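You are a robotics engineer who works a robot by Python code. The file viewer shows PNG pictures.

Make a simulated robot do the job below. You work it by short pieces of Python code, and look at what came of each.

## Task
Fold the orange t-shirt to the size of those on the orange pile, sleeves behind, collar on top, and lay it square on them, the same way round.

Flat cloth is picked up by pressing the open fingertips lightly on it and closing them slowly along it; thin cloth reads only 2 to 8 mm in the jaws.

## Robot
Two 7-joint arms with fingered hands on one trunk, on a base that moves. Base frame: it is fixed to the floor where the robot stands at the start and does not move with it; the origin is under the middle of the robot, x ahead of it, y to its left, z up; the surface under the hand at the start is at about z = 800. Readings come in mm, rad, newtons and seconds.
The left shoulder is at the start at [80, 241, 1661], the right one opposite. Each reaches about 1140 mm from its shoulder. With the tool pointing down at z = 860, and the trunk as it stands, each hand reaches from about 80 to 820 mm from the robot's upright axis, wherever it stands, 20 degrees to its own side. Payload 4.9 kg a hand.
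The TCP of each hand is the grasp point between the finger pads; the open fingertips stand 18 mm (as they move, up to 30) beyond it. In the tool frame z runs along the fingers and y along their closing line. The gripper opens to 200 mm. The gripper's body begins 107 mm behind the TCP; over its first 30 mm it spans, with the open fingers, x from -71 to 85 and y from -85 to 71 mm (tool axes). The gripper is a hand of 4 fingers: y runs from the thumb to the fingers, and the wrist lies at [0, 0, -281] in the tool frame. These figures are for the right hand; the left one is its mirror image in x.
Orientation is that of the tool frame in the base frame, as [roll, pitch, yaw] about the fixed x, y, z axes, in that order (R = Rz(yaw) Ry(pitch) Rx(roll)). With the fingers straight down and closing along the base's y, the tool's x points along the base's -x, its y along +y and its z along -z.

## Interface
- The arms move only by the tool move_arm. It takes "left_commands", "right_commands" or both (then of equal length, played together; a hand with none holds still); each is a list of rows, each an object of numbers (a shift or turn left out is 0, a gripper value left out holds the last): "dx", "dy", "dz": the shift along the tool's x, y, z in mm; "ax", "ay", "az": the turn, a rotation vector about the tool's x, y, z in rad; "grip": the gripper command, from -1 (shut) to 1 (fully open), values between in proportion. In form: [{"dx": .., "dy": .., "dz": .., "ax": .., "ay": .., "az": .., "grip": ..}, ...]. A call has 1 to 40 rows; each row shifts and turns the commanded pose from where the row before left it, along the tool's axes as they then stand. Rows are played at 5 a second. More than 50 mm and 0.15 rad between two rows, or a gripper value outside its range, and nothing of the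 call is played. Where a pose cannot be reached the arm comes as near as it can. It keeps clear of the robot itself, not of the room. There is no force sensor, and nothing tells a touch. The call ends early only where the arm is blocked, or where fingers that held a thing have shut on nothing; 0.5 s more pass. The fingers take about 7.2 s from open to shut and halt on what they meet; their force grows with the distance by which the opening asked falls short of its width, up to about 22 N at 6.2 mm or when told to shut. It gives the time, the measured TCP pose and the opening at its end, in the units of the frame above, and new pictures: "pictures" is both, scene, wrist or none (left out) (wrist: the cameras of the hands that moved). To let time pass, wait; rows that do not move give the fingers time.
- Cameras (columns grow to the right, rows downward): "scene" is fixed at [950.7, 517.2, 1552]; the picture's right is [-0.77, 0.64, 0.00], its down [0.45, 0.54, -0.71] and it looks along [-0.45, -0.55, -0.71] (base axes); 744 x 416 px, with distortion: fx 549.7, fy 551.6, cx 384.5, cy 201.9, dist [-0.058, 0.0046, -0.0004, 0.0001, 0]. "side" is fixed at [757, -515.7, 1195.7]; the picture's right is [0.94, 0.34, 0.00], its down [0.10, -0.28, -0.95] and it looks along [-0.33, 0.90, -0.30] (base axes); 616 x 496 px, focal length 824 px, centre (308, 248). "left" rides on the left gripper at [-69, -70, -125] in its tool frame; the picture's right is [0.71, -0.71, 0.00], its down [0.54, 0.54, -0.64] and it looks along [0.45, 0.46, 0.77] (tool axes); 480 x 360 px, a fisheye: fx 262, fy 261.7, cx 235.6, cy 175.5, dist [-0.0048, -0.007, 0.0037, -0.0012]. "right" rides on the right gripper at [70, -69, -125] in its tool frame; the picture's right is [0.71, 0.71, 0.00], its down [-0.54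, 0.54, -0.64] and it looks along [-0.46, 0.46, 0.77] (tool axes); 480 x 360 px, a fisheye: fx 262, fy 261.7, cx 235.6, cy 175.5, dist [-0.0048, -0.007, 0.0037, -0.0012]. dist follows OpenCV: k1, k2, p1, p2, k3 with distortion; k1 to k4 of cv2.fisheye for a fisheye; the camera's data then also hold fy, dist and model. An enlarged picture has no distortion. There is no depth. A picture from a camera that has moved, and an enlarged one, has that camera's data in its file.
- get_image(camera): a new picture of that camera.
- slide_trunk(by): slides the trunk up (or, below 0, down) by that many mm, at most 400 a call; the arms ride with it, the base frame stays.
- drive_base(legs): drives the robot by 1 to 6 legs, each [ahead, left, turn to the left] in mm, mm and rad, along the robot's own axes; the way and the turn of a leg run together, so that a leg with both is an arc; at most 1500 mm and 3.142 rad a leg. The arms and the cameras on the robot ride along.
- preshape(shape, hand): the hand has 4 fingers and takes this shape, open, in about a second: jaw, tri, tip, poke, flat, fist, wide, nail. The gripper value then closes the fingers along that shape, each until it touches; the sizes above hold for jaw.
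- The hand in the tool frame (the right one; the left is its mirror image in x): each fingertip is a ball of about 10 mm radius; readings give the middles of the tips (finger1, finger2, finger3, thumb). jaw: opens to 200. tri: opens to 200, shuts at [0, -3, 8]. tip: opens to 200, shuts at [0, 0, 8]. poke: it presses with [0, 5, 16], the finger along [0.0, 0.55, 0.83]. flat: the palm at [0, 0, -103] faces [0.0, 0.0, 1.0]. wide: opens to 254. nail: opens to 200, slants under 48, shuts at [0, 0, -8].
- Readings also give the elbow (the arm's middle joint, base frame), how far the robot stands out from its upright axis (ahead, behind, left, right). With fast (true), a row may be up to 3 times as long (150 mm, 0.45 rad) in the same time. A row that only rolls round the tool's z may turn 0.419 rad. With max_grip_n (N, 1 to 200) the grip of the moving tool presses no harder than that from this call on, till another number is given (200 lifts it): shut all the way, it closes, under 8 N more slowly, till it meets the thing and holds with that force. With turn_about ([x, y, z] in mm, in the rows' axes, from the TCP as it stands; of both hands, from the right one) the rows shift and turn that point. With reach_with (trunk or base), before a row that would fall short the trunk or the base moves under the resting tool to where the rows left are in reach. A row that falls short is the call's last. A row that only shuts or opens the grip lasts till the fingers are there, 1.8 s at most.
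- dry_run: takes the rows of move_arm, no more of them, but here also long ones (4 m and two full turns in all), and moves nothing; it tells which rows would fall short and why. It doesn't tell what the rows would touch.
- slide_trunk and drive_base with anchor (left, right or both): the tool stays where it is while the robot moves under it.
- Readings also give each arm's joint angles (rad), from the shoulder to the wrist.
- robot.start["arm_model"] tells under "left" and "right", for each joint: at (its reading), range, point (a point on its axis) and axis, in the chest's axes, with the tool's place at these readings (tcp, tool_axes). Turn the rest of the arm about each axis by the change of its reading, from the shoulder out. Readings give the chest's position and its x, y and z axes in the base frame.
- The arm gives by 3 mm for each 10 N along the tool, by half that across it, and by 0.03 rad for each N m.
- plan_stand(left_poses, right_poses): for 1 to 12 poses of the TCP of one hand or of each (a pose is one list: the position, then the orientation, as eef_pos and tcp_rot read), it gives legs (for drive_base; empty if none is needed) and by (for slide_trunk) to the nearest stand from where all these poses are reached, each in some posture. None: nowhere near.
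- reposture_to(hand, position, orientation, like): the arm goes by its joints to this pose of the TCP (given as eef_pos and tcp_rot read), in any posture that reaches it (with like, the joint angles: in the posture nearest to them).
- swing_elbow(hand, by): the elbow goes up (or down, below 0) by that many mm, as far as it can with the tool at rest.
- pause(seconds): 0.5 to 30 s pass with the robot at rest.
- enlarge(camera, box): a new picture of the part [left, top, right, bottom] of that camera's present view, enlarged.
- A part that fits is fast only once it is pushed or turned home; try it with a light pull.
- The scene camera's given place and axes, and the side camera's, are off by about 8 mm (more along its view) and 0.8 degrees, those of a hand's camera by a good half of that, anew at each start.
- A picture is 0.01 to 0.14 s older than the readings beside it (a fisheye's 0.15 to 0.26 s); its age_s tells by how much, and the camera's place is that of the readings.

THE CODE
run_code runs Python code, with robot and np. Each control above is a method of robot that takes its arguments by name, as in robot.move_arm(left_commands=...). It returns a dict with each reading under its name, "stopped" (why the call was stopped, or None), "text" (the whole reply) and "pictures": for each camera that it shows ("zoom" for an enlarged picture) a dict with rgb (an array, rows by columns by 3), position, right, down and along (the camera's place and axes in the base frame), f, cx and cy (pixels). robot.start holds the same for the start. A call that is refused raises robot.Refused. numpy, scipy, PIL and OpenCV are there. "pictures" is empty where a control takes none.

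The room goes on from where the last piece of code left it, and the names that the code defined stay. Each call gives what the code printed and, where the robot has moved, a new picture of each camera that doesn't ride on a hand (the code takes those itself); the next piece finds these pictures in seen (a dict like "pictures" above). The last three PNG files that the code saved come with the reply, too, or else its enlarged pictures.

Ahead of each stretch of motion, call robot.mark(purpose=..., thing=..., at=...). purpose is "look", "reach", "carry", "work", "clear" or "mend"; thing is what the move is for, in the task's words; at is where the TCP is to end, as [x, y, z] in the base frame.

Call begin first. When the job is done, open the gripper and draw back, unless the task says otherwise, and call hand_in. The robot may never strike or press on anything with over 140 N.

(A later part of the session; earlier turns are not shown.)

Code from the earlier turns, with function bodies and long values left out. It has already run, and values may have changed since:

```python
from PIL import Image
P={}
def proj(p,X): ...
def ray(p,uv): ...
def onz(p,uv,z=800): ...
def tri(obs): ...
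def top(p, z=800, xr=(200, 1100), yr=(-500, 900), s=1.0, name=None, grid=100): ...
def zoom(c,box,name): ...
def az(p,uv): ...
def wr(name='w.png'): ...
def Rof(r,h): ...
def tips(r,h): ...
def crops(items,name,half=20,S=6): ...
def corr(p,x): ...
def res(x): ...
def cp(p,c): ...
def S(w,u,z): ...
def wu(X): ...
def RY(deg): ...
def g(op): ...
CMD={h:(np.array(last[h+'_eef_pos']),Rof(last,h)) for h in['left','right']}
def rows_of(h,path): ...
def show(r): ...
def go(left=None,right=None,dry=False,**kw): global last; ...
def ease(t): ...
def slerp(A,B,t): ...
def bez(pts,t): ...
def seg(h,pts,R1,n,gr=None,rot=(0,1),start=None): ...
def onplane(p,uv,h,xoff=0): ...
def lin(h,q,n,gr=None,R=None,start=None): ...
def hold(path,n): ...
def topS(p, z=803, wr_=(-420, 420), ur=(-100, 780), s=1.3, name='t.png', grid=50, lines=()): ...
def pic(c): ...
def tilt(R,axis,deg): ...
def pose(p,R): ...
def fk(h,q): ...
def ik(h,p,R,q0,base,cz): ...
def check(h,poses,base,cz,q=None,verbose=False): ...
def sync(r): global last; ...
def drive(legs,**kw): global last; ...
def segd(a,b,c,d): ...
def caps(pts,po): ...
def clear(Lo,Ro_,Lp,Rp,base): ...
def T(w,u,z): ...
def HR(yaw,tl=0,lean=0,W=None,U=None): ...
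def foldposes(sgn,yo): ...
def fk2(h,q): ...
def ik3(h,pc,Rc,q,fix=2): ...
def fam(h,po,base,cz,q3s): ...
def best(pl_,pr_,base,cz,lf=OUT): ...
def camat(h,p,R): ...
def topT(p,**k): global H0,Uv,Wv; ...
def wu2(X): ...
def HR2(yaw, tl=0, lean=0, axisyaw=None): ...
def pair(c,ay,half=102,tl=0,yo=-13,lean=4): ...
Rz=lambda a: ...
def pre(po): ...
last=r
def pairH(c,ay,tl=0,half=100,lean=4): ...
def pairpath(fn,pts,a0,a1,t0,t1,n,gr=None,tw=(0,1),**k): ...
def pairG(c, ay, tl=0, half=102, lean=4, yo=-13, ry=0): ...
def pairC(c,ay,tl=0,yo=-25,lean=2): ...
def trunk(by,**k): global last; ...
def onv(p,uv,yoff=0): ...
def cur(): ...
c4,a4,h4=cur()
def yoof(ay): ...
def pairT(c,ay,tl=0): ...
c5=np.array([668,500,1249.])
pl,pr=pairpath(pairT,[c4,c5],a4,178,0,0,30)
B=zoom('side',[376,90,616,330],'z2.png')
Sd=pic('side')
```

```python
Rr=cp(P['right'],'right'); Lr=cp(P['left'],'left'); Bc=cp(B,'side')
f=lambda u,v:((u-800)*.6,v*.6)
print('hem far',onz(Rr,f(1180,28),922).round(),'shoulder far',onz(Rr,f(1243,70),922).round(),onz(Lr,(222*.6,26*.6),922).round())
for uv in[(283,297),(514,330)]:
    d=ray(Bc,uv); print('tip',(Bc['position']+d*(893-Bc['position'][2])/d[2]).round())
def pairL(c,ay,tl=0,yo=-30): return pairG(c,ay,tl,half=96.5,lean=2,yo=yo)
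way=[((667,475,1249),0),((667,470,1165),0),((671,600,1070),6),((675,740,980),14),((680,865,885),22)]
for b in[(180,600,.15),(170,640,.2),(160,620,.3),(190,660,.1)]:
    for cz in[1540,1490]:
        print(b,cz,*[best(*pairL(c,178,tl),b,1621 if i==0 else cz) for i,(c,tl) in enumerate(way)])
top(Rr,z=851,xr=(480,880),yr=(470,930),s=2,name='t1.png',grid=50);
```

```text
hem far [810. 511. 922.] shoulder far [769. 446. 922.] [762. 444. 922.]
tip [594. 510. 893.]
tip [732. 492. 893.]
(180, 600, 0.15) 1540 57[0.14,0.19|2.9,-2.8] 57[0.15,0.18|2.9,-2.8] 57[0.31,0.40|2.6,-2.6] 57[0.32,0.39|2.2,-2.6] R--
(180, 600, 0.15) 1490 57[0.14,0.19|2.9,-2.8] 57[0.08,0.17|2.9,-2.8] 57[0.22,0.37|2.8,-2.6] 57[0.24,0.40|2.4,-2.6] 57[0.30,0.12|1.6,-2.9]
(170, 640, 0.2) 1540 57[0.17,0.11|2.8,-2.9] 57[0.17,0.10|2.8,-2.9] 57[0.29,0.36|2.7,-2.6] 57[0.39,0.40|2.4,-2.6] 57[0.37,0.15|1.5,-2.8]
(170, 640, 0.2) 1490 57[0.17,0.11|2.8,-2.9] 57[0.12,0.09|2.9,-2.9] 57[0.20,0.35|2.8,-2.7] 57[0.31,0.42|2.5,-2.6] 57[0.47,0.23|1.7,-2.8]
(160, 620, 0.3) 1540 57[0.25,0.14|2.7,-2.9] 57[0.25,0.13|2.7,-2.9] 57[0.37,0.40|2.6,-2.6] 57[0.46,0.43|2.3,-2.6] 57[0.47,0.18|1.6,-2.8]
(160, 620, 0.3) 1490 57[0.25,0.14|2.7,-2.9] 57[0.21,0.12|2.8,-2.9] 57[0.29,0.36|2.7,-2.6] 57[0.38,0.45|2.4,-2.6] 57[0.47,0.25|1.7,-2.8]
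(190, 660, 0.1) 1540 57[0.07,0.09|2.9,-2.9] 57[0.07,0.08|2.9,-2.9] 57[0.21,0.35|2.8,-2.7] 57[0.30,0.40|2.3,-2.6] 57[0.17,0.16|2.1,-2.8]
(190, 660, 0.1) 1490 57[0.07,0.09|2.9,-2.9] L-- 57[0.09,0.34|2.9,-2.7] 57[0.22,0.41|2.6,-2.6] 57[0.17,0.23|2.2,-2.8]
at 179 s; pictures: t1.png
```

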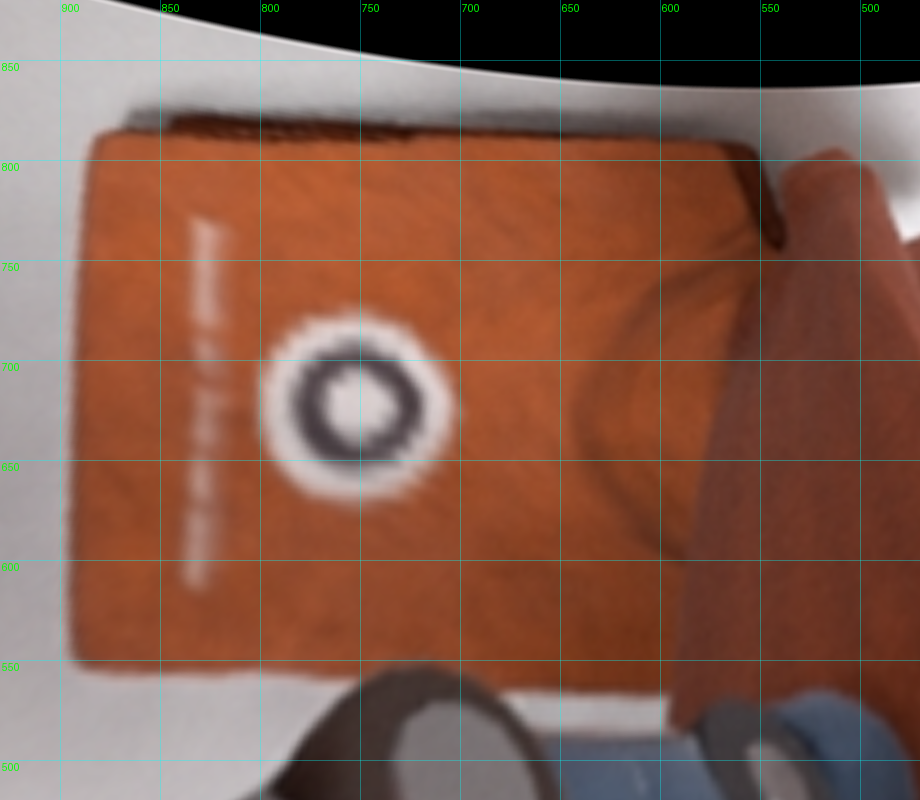

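```python
c6=np.array([668,472,1249.]); L=[];R=[]
for i in range(1,9):
    e=ease(i/8); l,r=pairG(c5+(c6-c5)*e,178,0,half=h4-2.5+1.0*e,lean=2,yo=-40+14*e); L.append(l+(None,)); R.append(r+(None,))
go(L,R,dry=True); go(L,R); trunk(-85)
print(last['left_fingertips'],last['right_fingertips']); wr(); B=zoom('side',[376,90,616,330],'z2.png')
```

```text
every row is in reach
left fingertips at the last pose, as now bent (base frame): [[671.0, 420.0, 1244.0], [584.0, 481.0, 1241.0], [468.0, 529.0, 1238.0], [566.0, 466.0, 1239.0]]
right fingertips at the last pose, as now bent (base frame): [[865.0, 414.0, 1240.0], [751.0, 466.0, 1241.0], [661.0, 523.0, 1247.0], [769.0, 478.0, 1244.0]]
t 181.0 stopped None
left [ 569.8  474.6 1247.7] wu [-114.9   17.3] err [-1.4 -0.8 -1.3] [ 0.3 -0.1 -0.5] open 4.2 tips [-9.6, 12.1, 6.5] [0.5, -9.6, 6.9] tipz [1234.6 1231.8 1228.6 1230.6] 
   q [0.571, 1.211, -1.642, 2.349, 1.222, -1.784, 2.827] elb [590.0, 880.0, 1460.0]
right [ 763.7  467.7 1249.5] wu [78.5  1.5] err [-1.1 -0.9  0.5] [-0.3 -0.2 -0.4] open 3.5 tips [-10.8, 7.3, 9.7] [-0.1, -10.5, 5.0] tipz [1230.3 1230.2 1236.8 1234.3] 
   q [0.394, 1.494, -1.693, 1.754, 1.497, -1.473, -2.85] elb [642.0, 74.0, 1581.0]
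t 182.7 stopped None
left [ 570.2  474.3 1163.2] wu [-114.4   17.6] err [-1.4 -0.8 -1.3] [ 0.3 -0.1 -0.5] open 4.2 tips [-9.6, 12.1, 6.5] [0.5, -9.6, 6.9] tipz [1150.1 1147.3 1144.1 1146.1] 
   q [0.571, 1.21, -1.639, 2.347, 1.22, -1.785, 2.826] elb [590.0, 880.0, 1375.0]
right [ 763.4  468.  1164.8] wu [78.2  1.3] err [-1.1 -0.9  0.5] [-0.3 -0.2 -0.4] open 3.5 tips [-10.8, 7.3, 9.7] [-0.1, -10.5, 5.0] tipz [1145.6 1145.5 1152.1 1149.6] 
   q [0.393, 1.496, -1.695, 1.754, 1.499, -1.47, -2.85] elb [642.0, 75.0, 1497.0]
[143.6, 449.8, 1535.5]
[[-115.6, -0.7, 6.7], [-9.6, 12.1, 6.5], [116.3, 0.2, 5.5], [0.5, -9.6, 6.9]] [[115.0, 0.0, 6.2], [-10.8, 7.3, 9.7], [-115.9, -0.3, 5.7], [-0.1, -10.5, 5.0]]
z2.png (496, 616, 3) {'position': array([ 757. , -515.7, 1195.7]), 'right': array([0.94 , 0.342, 0.   ]), 'down': array([ 0.104, -0.284, -0.953]), 'along': array([-0.326,  0.896, -0.302]), 'f': np.float64(1703.5), 'cx': np.float64(-20.5), 'cy': np.float64(326.5), 'age_s': np.float64(0.044)}
at 183 s; pictures: scene, side, w.png, z2.png
```

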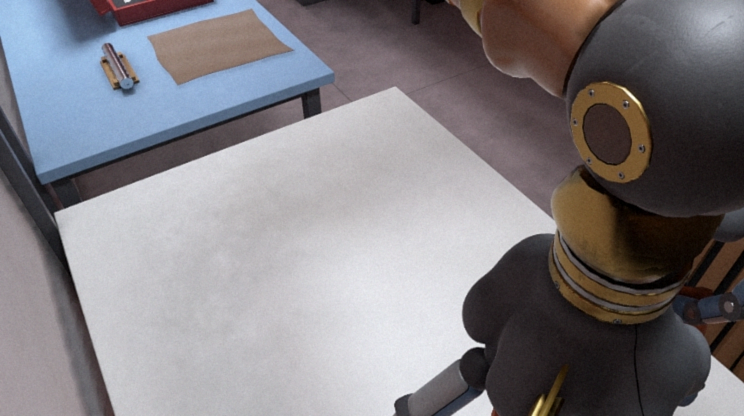

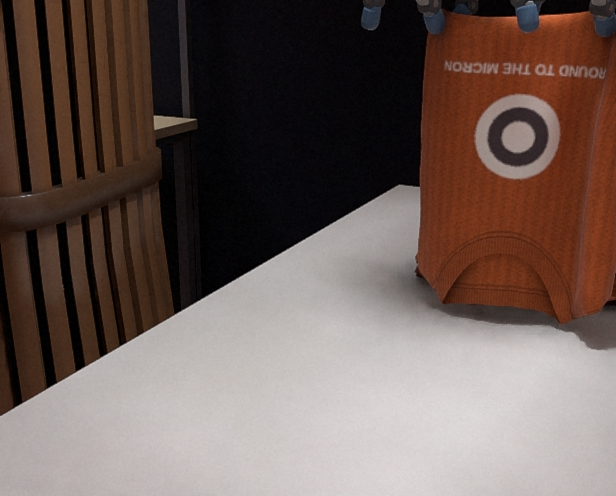

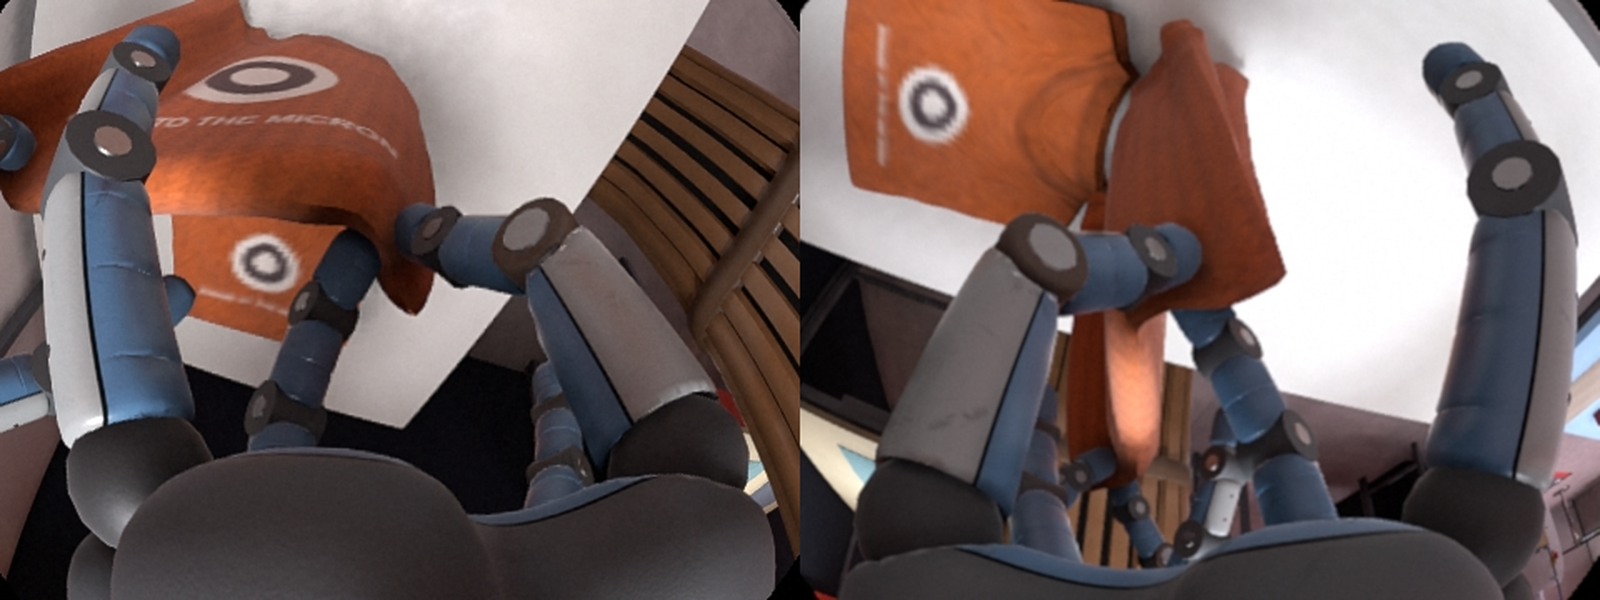

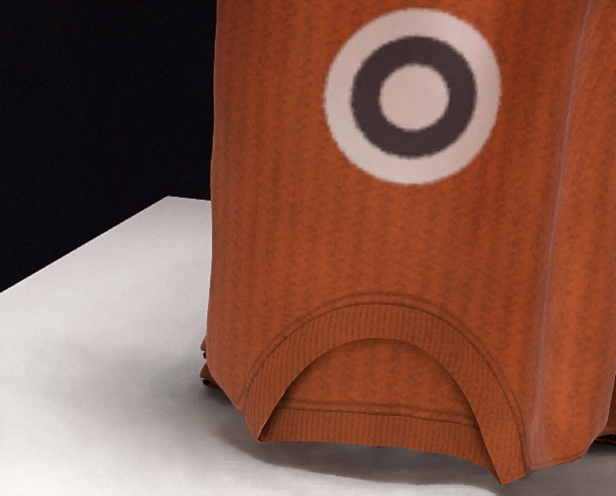

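```python
def pairL(c,ay,tl=0,yo=-26): return pairG(c,ay,tl,half=h4-1.5,lean=2,yo=yo)
c7=(CMD['left'][0]+CMD['right'][0])/2; c8=np.array([674,640,1035.])
pl,pr=pairpath(pairL,[c7,np.array([670,540,1125.]),c8],178,178,0,8,16)
go(pl,pr,dry=True); go(pl,pr)
print(last['left_fingertips'],last['right_fingertips']); wr(); B=zoom('side',[376,130,616,350],'z2.png')
```

```text
every row is in reach
left fingertips at the last pose, as now bent (base frame): [[678.0, 589.0, 1038.0], [591.0, 648.0, 1027.0], [474.0, 696.0, 1018.0], [572.0, 634.0, 1027.0]]
right fingertips at the last pose, as now bent (base frame): [[872.0, 581.0, 1033.0], [757.0, 633.0, 1027.0], [668.0, 689.0, 1025.0], [775.0, 644.0, 1028.0]]
t 188.0 stopped None
left [ 576.7  642.7 1034.1] wu [-127.6 -150.4] err [-0.5 -0.7 -0.9] [ 0.2 -0.2 -0.4] open 3.8 tips [-11.3, 11.6, 6.9] [0.5, -9.6, 6.9] tipz [1028.4 1017.1 1007.7 1018.2] 
   q [1.21, 1.18, -2.032, 2.347, 0.986, -1.403, 2.316] elb [396.0, 1057.0, 1349.0]
right [ 770.5  635.9 1035.5] wu [  65.6 -166.3] err [-0.3 -0.7  0.5] [ 0.3 -0.2 -0.1] open 3.5 tips [-10.8, 7.3, 9.7] [-0.1, -10.5, 5.0] tipz [1022.8 1016.5 1016.3 1019.1] 
   q [-0.106, 1.353, -1.775, 1.194, 1.44, -1.438, -2.882] elb [644.0, 294.0, 1431.0]
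[[-115.6, -0.7, 6.7], [-11.3, 11.6, 6.9], [116.3, 0.2, 5.5], [0.5, -9.6, 6.9]] [[115.0, 0.0, 6.2], [-10.8, 7.3, 9.7], [-115.9, -0.3, 5.7], [-0.1, -10.5, 5.0]]
z2.png (496, 616, 3) {'position': array([ 757. , -515.7, 1195.7]), 'right': array([0.94 , 0.342, 0.   ]), 'down': array([ 0.104, -0.284, -0.953]), 'along': array([-0.326,  0.896, -0.302]), 'f': np.float64(1858.4), 'cx': np.float64(-78.4), 'cy': np.float64(266.0), 'age_s': np.float64(0.096)}
at 188 s; pictures: scene, side, w.png, z2.png
```

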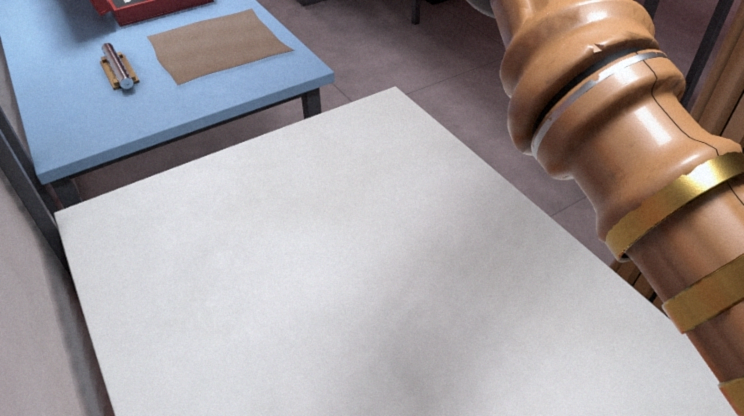

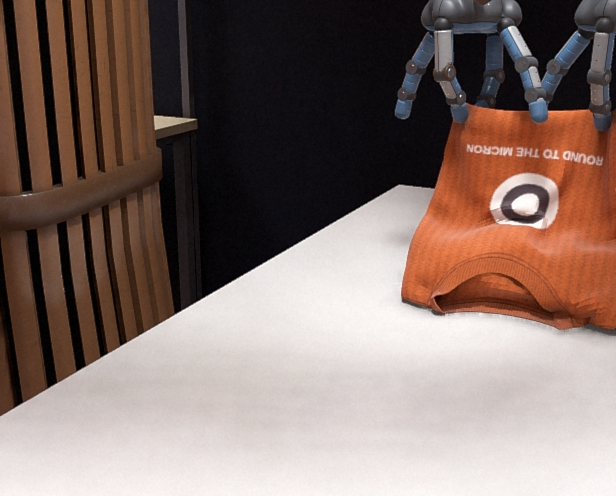

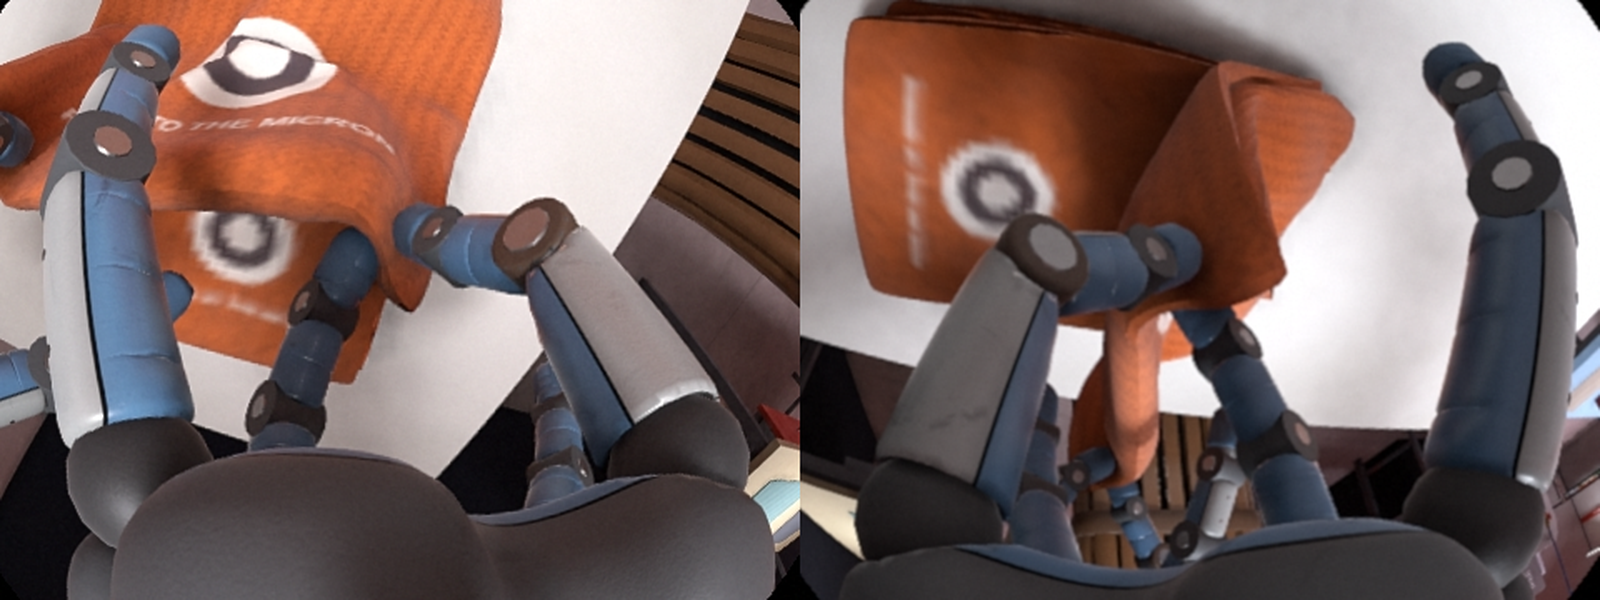

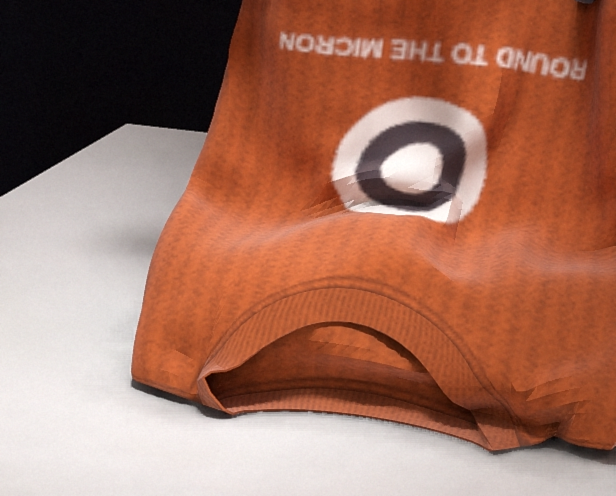

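```python
show(last)
zoom('side',[376,130,616,350],'z.png')
wr()
```

```text
t 188.0 stopped None
left [ 576.7  642.7 1034.1] wu [-127.6 -150.4] err [-0.5 -0.7 -0.9] [ 0.2 -0.2 -0.4] open 3.8 tips [-11.3, 11.6, 6.9] [0.5, -9.6, 6.9] tipz [1028.4 1017.1 1007.7 1018.2] 
   q [1.21, 1.18, -2.032, 2.347, 0.986, -1.403, 2.316] elb [396.0, 1057.0, 1349.0]
right [ 770.5  635.9 1035.5] wu [  65.6 -166.3] err [-0.3 -0.7  0.5] [ 0.3 -0.2 -0.1] open 3.5 tips [-10.8, 7.3, 9.7] [-0.1, -10.5, 5.0] tipz [1022.8 1016.5 1016.3 1019.1] 
   q [-0.106, 1.353, -1.775, 1.194, 1.44, -1.438, -2.882] elb [644.0, 294.0, 1431.0]
z.png (496, 616, 3) {'position': array([ 757. , -515.7, 1195.7]), 'right': array([0.94 , 0.342, 0.   ]), 'down': array([ 0.104, -0.284, -0.953]), 'along': array([-0.326,  0.896, -0.302]), 'f': np.float64(1858.4), 'cx': np.float64(-78.4), 'cy': np.float64(266.0), 'age_s': np.float64(0.096)}
at 188 s; pictures: z.png, w.png
```

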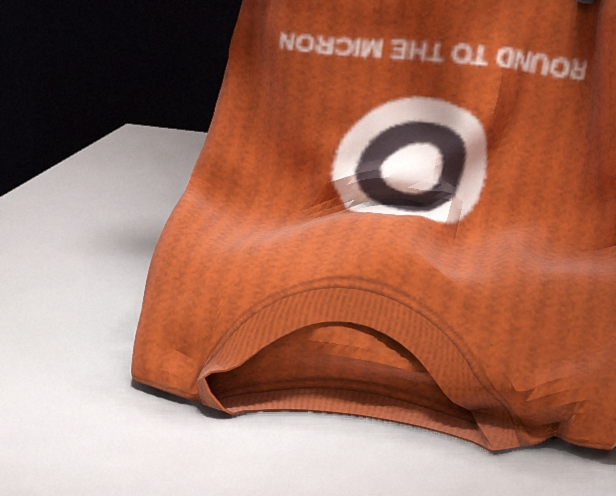

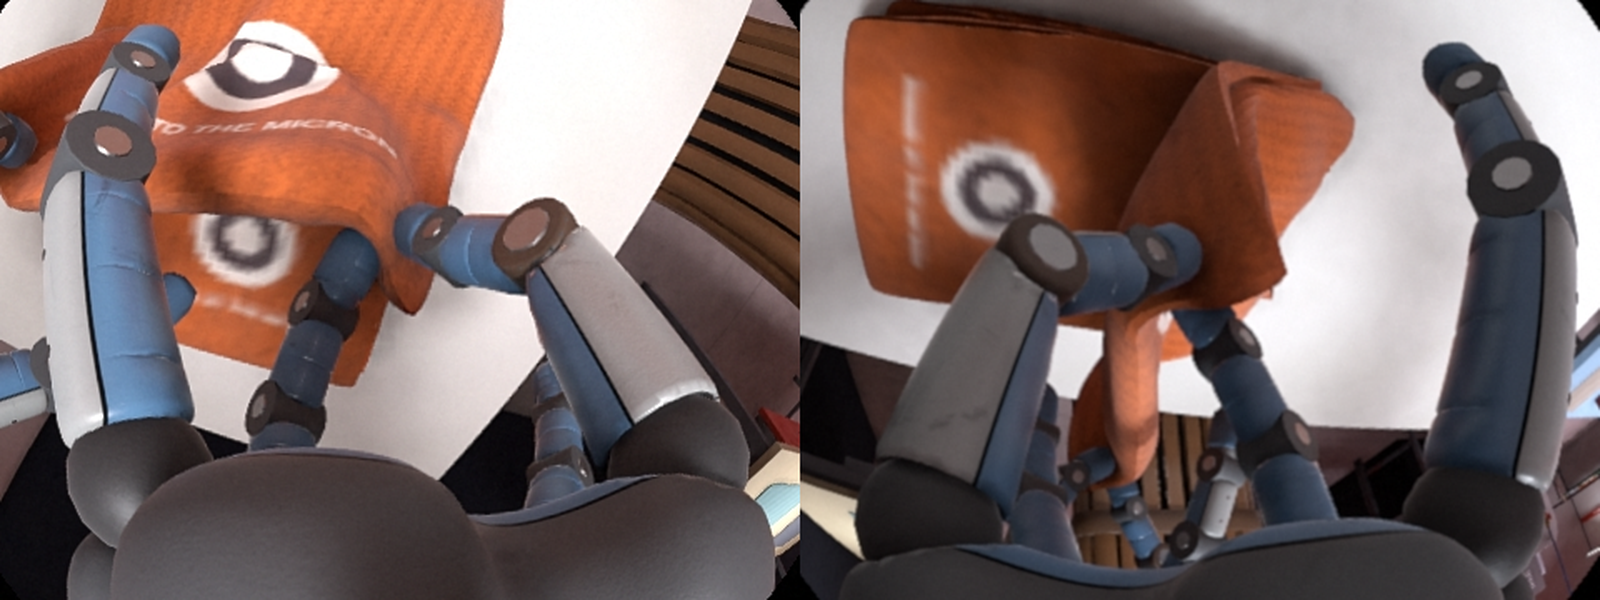

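```python
robot.mark(purpose='carry',thing='orange t-shirt',at=[680,866,884])
r=robot.drive_base(legs=[[51,165,0.3]],anchor='both')
print(r['robot x, y, heading'],r['stopped']); print(r['text'][:600])
last=r; show(r)
zoom('side',[376,130,616,350],'z.png'); wr()
```

```text
[162.2, 619.3, 0.297] None
time: 192.5
left_eef_pos: [576.5, 642.1, 1034.6]
left_tcp_rot: [-3.035, 0.091, 2.66]
left_opening: 3.8
left_shape: tip
left_fingertips: [[-115.6, -0.7, 6.7], [-11.3, 11.6, 6.9], [116.3, 0.2, 5.5], [0.5, -9.6, 6.9]]
left_joint angles: [0.414, 0.986, -1.791, 2.122, 0.948, -1.567, 2.519]
left_elbow: [473.0, 1084.0, 1282.0]
right_eef_pos: [770.6, 634.5, 1035.5]
right_tcp_rot: [3.002, -0.03, -0.494]
right_opening: 3.5
right_shape: tip
right_fingertips: [[115.0, 0.0, 6.2], [-10.8, 7.3, 9.7], [-115.9, -0.3, 5.7], [-0.1, -10.5, 5.0]]
right_joint angles: [0.688, 1.412, -1.948, 1.873, 1.33, -1.403, -2.6
t 192.5 stopped None
left [ 576.5  642.1 1034.6] wu [-127.8 -149.8] err [-0.7 -1.3 -0.4] [ 0.2 -0.  -0. ] open 3.8 tips [-11.3, 11.6, 6.9] [0.5, -9.6, 6.9] tipz [1028.5 1017.6 1008.6 1018.7] 
   q [0.414, 0.986, -1.791, 2.122, 0.948, -1.567, 2.519] elb [473.0, 1084.0, 1282.0]
right [ 770.6  634.5 1035.5] wu [  65.9 -164.9] err [-0.2 -2.1  0.5] [ 0.1 -0.  -0.3] open 3.5 tips [-10.8, 7.3, 9.7] [-0.1, -10.5, 5.0] tipz [1022.8 1016.6 1016.3 1019.1] 
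   q [0.688, 1.412, -1.948, 1.873, 1.33, -1.403, -2.667] elb [730.0, 282.0, 1451.0]
z.png (496, 616, 3) {'position': array([ 757. , -515.7, 1195.7]), 'right': array([0.94 , 0.342, 0.   ]), 'down': array([ 0.104, -0.284, -0.953]), 'along': array([-0.326,  0.896, -0.302]), 'f': np.float64(1858.4), 'cx': np.float64(-78.4), 'cy': np.float64(266.0), 'age_s': np.float64(0.04)}
at 193 s; pictures: scene, side, z.png, w.png
```

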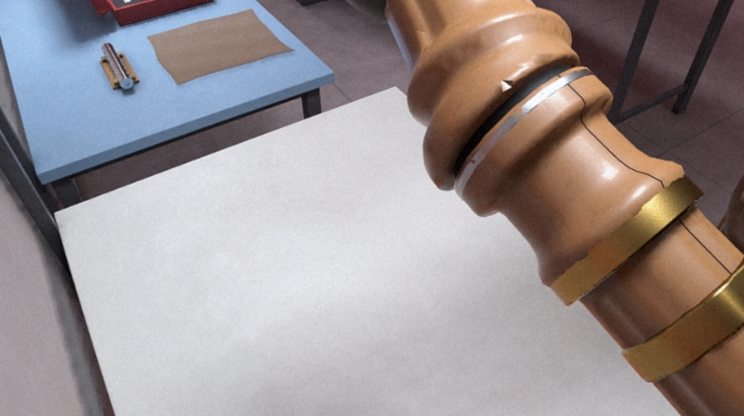

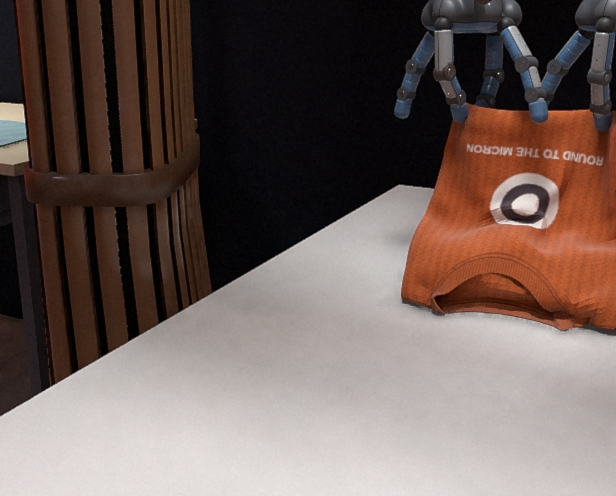

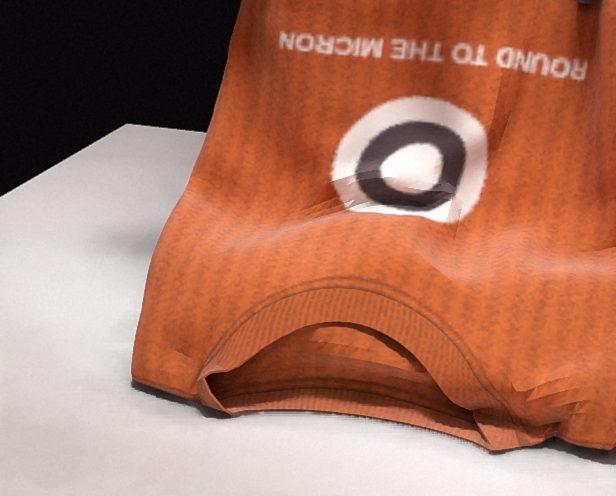

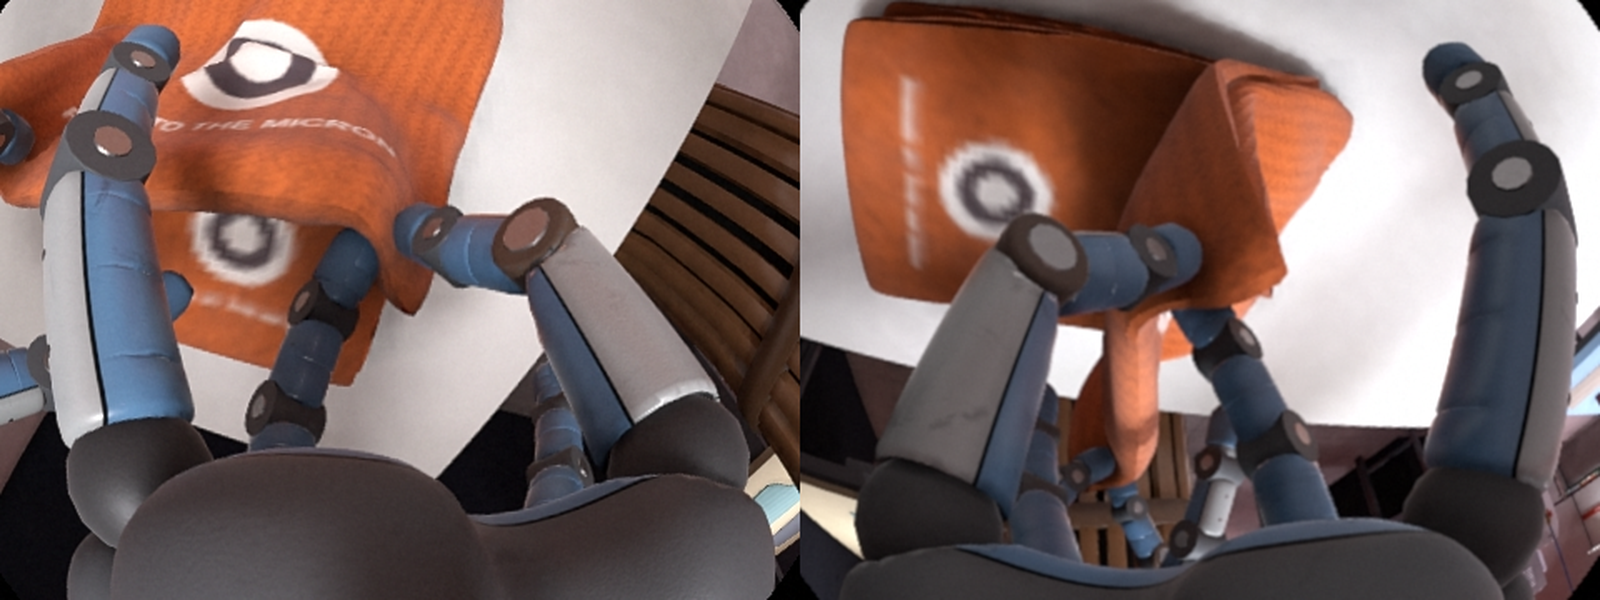

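```python
sync(last)
c9=np.array([679.,825,915])
def pp(pts,t0,t1,n,y0,y1,a0=178,a1=178):
    L=[];R=[]
    for i in range(1,n+1):
        e=ease(i/n); l,r=pairL(bez(pts,e),a0+(a1-a0)*e,t0+(t1-t0)*e,yo=y0+(y1-y0)*e); L.append(l+(None,)); R.append(r+(None,))
    return L,R
pl,pr=pp([np.array([673.6,638.5,1035]),np.array([675,745,990]),c9],8,19,12,-26,-26)
go(pl,pr,dry=True)
pl2,pr2=pp([c9,np.array([680,868,882.])],19,24,5,-26,-26)
go(pl+pl2,pr+pr2,dry=True)
for k in (4,8,11): print(best(pl[k][:2],pr[k][:2],(162,619,.297),1535))
print(best(pl2[-1][:2],pr2[-1][:2],(162,619,.297),1535))
for h,p in (('left',pl2[-1]),('right',pr2[-1])):
    T=np.array(last[h+'_fingertips']); print(h,np.round(p[0]+T@p[1].T,1))
```

```text
every row is in reach
left fingertips at the last pose, as now bent (base frame): [[684.0, 778.0, 928.0], [598.0, 834.0, 907.0], [480.0, 879.0, 889.0], [578.0, 820.0, 910.0]]
right fingertips at the last pose, as now bent (base frame): [[877.0, 769.0, 922.0], [762.0, 819.0, 907.0], [673.0, 874.0, 896.0], [781.0, 831.0, 907.0]]
every row is in reach
left fingertips at the last pose, as now bent (base frame): [[685.0, 823.0, 899.0], [599.0, 876.0, 873.0], [481.0, 920.0, 852.0], [579.0, 863.0, 878.0]]
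right fingertips at the last pose, as now bent (base frame): [[878.0, 813.0, 894.0], [763.0, 861.0, 875.0], [674.0, 915.0, 859.0], [782.0, 873.0, 873.0]]
58[0.43,0.38|2.6,-2.6]
58[0.47,0.30|2.1,-2.7]
58[0.47,0.25|1.9,-2.8]
58[0.47,0.07|1.7,-2.9]
left [[685.2 819.7 900.1]
 [598.7 873.3 874. ]
 [480.5 918.  852.8]
 [578.4 861.  879. ]]
right [[878.1 811.  893.5]
 [763.4 859.7 874.3]
 [674.3 914.  859.3]
 [781.4 871.  873.4]]
at 193 s; pictures: scene, side
```

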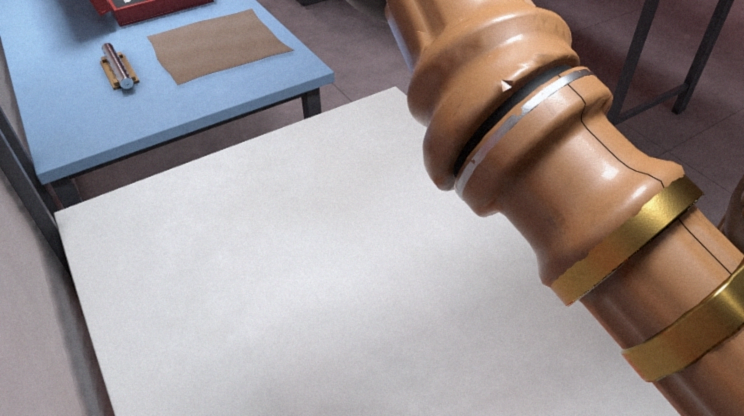

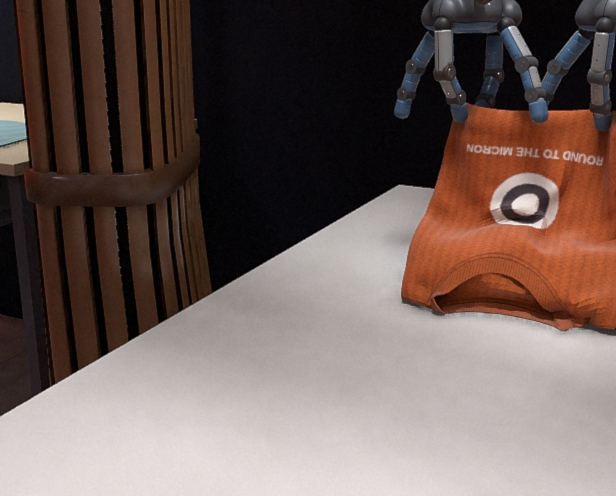

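```python
go(pl,pr)
zoom('side',[376,130,616,350],'z.png'); wr()
```

```text
t 195.4 stopped None
left [582.5 830.4 915.2] wu [-143.8 -337.5] err [0.3 2.  0.2] [-0. -0.  0.] open 3.8 tips [-11.3, 11.6, 6.9] [0.2, -9.4, 8.1] tipz [919.1 897.4 879.8 900.1] 
   q [0.993, 1.021, -2.101, 1.993, 1.038, -1.114, 1.95] elb [304.0, 1221.0, 1284.0]
right [775.1 823.3 914.8] wu [  48.4 -353. ] err [-0.7  1.7 -0.2] [-0.  -0.1 -0. ] open 3.5 tips [-10.8, 7.3, 9.7] [-0.1, -10.5, 5.0] tipz [912.1 896.6 886.  896.8] 
   q [0.061, 1.22, -1.913, 1.122, 1.384, -1.454, -2.754] elb [704.0, 549.0, 1369.0]
z.png (496, 616, 3) {'position': array([ 757. , -515.7, 1195.7]), 'right': array([0.94 , 0.342, 0.   ]), 'down': array([ 0.104, -0.284, -0.953]), 'along': array([-0.326,  0.896, -0.302]), 'f': np.float64(1858.4), 'cx': np.float64(-78.4), 'cy': np.float64(266.0), 'age_s': np.float64(0.083)}
at 196 s; pictures: scene, side, z.png, w.png
```

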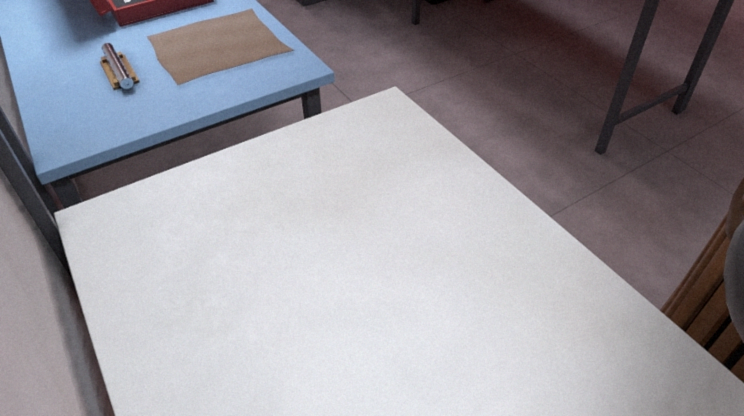

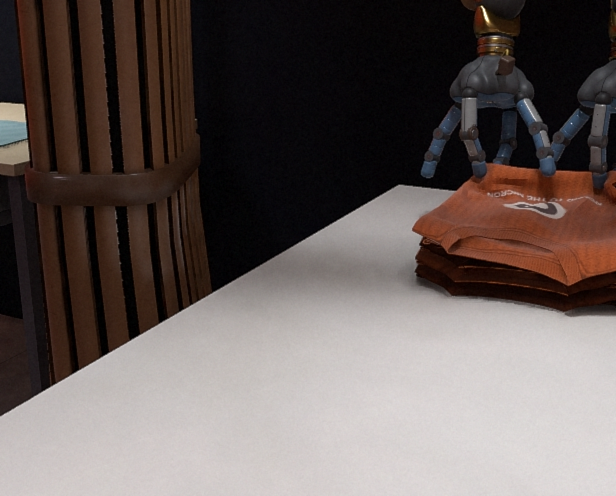

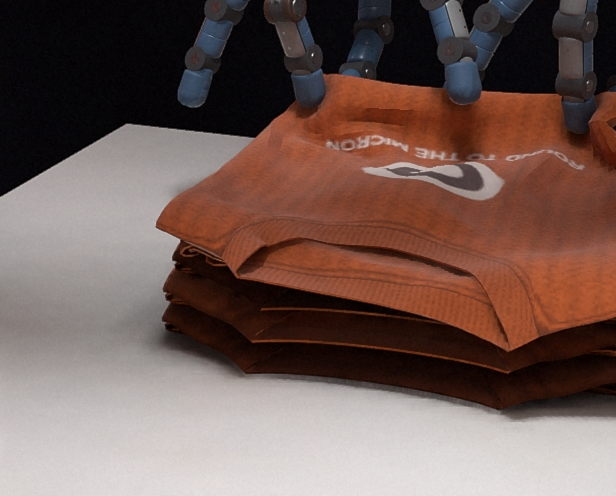

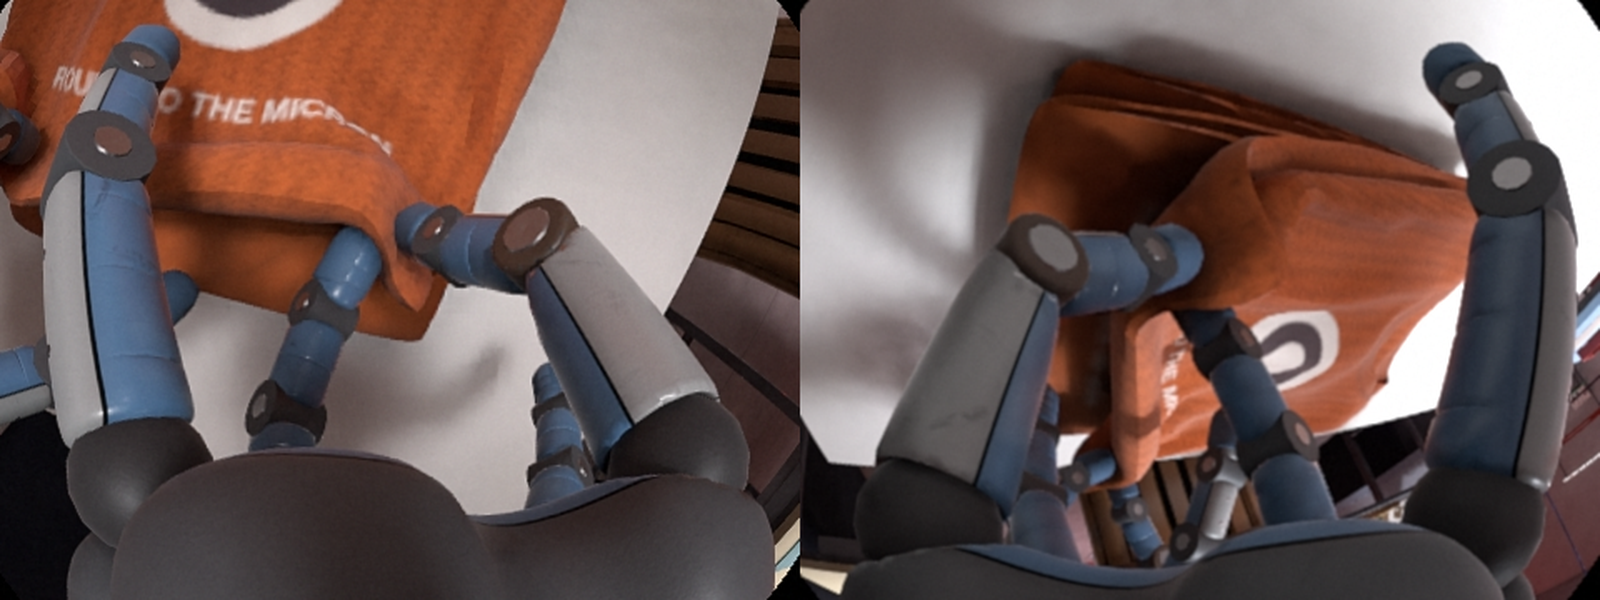

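```python
import inspect
pL=cp(P['left'],'left'); pR=cp(P['right'],'right'); print(pL['position'],pR['position'])
a=top(pL,858,(480,880),(470,930),1.6,'tl.png',50); b=top(pR,858,(480,880),(470,930),1.6,'tr.png',50)
Image.fromarray(np.hstack([np.array(Image.open('tl.png')),np.array(Image.open('tr.png'))])).save('t.png')
zs=zoom('side',[400,190,616,330],'z.png')
```

```text
[ 608.21481723  788.64125087 1067.2803213 ] [ 872.07243248  890.25735315 1018.91584683]
z.png (496, 616, 3) {'position': array([ 757. , -515.7, 1195.7]), 'right': array([0.94 , 0.342, 0.   ]), 'down': array([ 0.104, -0.284, -0.953]), 'along': array([-0.326,  0.896, -0.302]), 'f': np.float64(2350.7), 'cx': np.float64(-262.4), 'cy': np.float64(213.8), 'age_s': np.float64(0.048)}
at 196 s; pictures: tr.png, t.png, z.png
```

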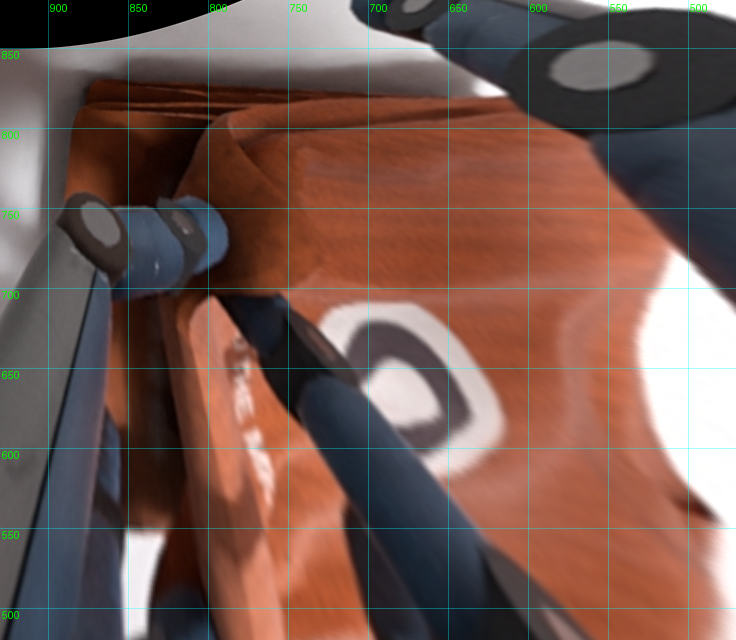

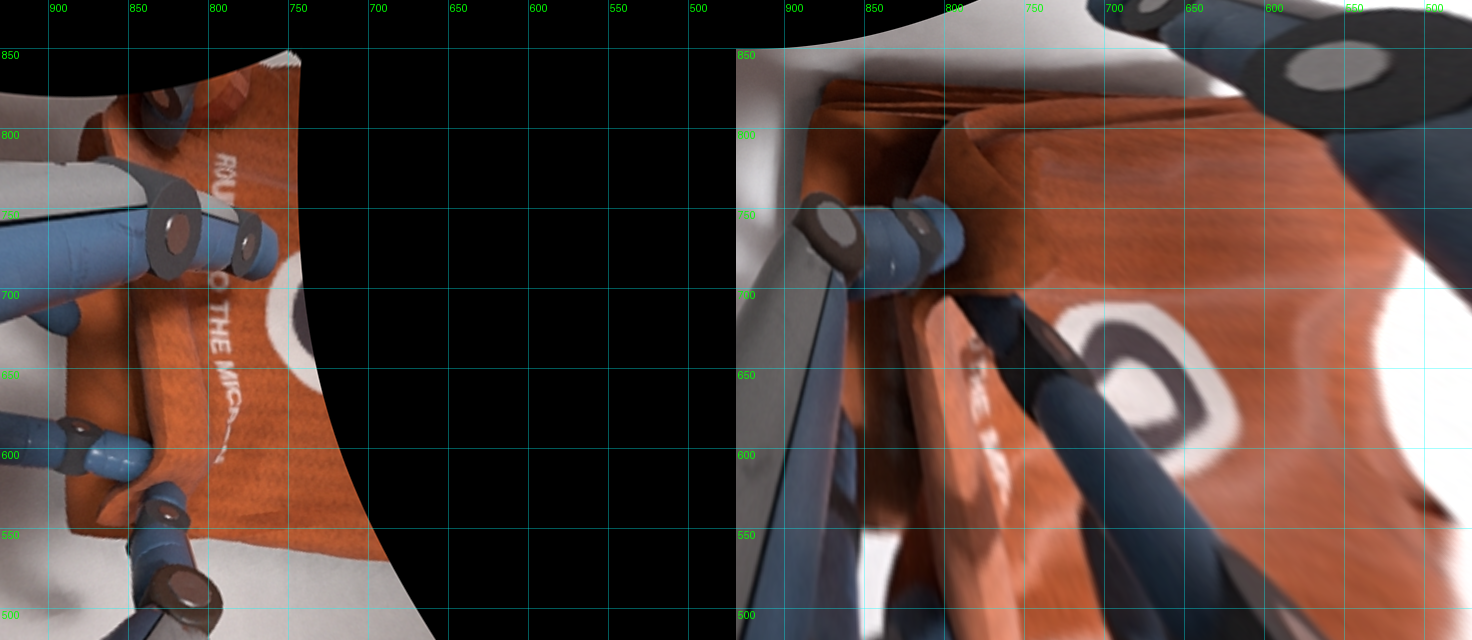

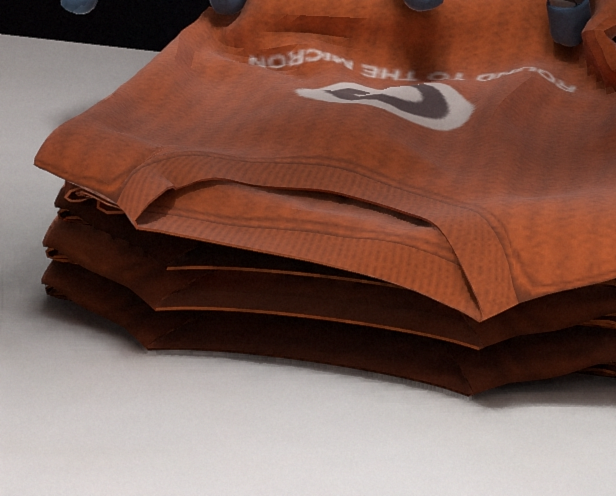

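```python
zr=zoom('right',[270,70,450,270],'zr.png')
zsC=cp(zs,'side')
for nm,uv in dict(nsh=(35,163),ntip=(137,229),ftip=(483,320),p_ntip=(156,309),p_ftip=(478,349),b_ntip=(148,349),b_ftip=(470,394),p_nsh=(43,245)).items():
    print(nm,[np.round(onz(zsC,uv,z)[:2]).tolist() for z in (800,820,840,850,860,870,880)])
```

```text
zr.png (480, 480, 3) {'position': array([ 873.4,  889.7, 1020.6]), 'right': array([ 0.293, -0.909,  0.297]), 'down': array([-0.704,  0.006,  0.71 ]), 'along': array([-0.647, -0.417, -0.638]), 'f': np.float64(440.9), 'cx': np.float64(-48.6), 'cy': np.float64(255.1), 'age_s': np.float64(0.173)}
nsh [[472.0, 814.0], [486.0, 748.0], [501.0, 681.0], [508.0, 648.0], [515.0, 615.0], [522.0, 582.0], [530.0, 549.0]]
ntip [[552.0, 711.0], [563.0, 649.0], [573.0, 588.0], [578.0, 558.0], [584.0, 527.0], [589.0, 496.0], [594.0, 466.0]]
ftip [[737.0, 629.0], [738.0, 572.0], [740.0, 515.0], [740.0, 487.0], [741.0, 458.0], [741.0, 430.0], [742.0, 401.0]]
p_ntip [[585.0, 588.0], [594.0, 533.0], [603.0, 478.0], [607.0, 450.0], [611.0, 423.0], [616.0, 395.0], [620.0, 368.0]]
p_ftip [[737.0, 587.0], [738.0, 532.0], [740.0, 477.0], [740.0, 450.0], [741.0, 422.0], [741.0, 395.0], [742.0, 368.0]]
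b_ntip [[591.0, 532.0], [600.0, 480.0], [608.0, 428.0], [613.0, 401.0], [617.0, 375.0], [621.0, 349.0], [625.0, 323.0]]
b_ftip [[737.0, 528.0], [738.0, 476.0], [739.0, 424.0], [740.0, 398.0], [741.0, 372.0], [741.0, 346.0], [742.0, 320.0]]
p_nsh [[511.0, 665.0], [523.0, 606.0], [536.0, 548.0], [542.0, 518.0], [548.0, 489.0], [554.0, 459.0], [561.0, 430.0]]
at 196 s; pictures: zr.png
```

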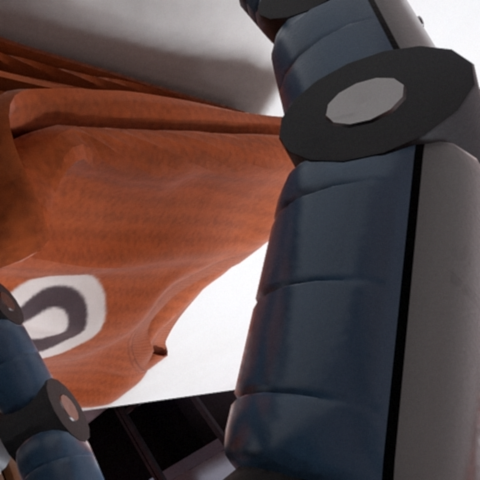

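```python
zrC=cp(zr,'right')
print('ntip',tri([(zsC,(137,229)),(zrC,(166,353))]))
print('ntip2',tri([(zsC,(172,188)),(zrC,(153,343))]))
print('nsh',tri([(zsC,(35,163)),(zrC,(112,401))]))
for nm,X in dict(a=(531,567,855),b=(593,532,840),c=(743,528,840),d=(811,567,855)).items(): print(nm,proj(zsC,np.array(X,float)).round(),proj(zrC,np.array(X,float)).round())
im=Image.fromarray(zr['rgb']).crop((40,260,280,440)).resize((1200,900),Image.LANCZOS); im.save('zr2.png')
z2=zoom('side',[400,200,510,300],'z.png')
```

```text
ntip (array([584.00072645, 512.63076466, 867.68284179]), [3.6, 3.6])
ntip2 (array([598.21121   , 545.79454362, 871.95358715]), [4.6, 4.6])
nsh (array([526.62445414, 554.38026837, 881.88918938]), [4.0, 4.0])
a [ 44. 203.] [ 91. 373.]
b [157. 269.] [141. 323.]
c [493. 312.] [253. 207.]
d [660. 271.] [310. 137.]
z.png (496, 616, 3) {'position': array([ 757. , -515.7, 1195.7]), 'right': array([0.94 , 0.342, 0.   ]), 'down': array([ 0.104, -0.284, -0.953]), 'along': array([-0.326,  0.896, -0.302]), 'f': np.float64(4088.4), 'cx': np.float64(-421.1), 'cy': np.float64(238.1), 'age_s': np.float64(0.048)}
at 196 s; pictures: zr2.png, z.png
```

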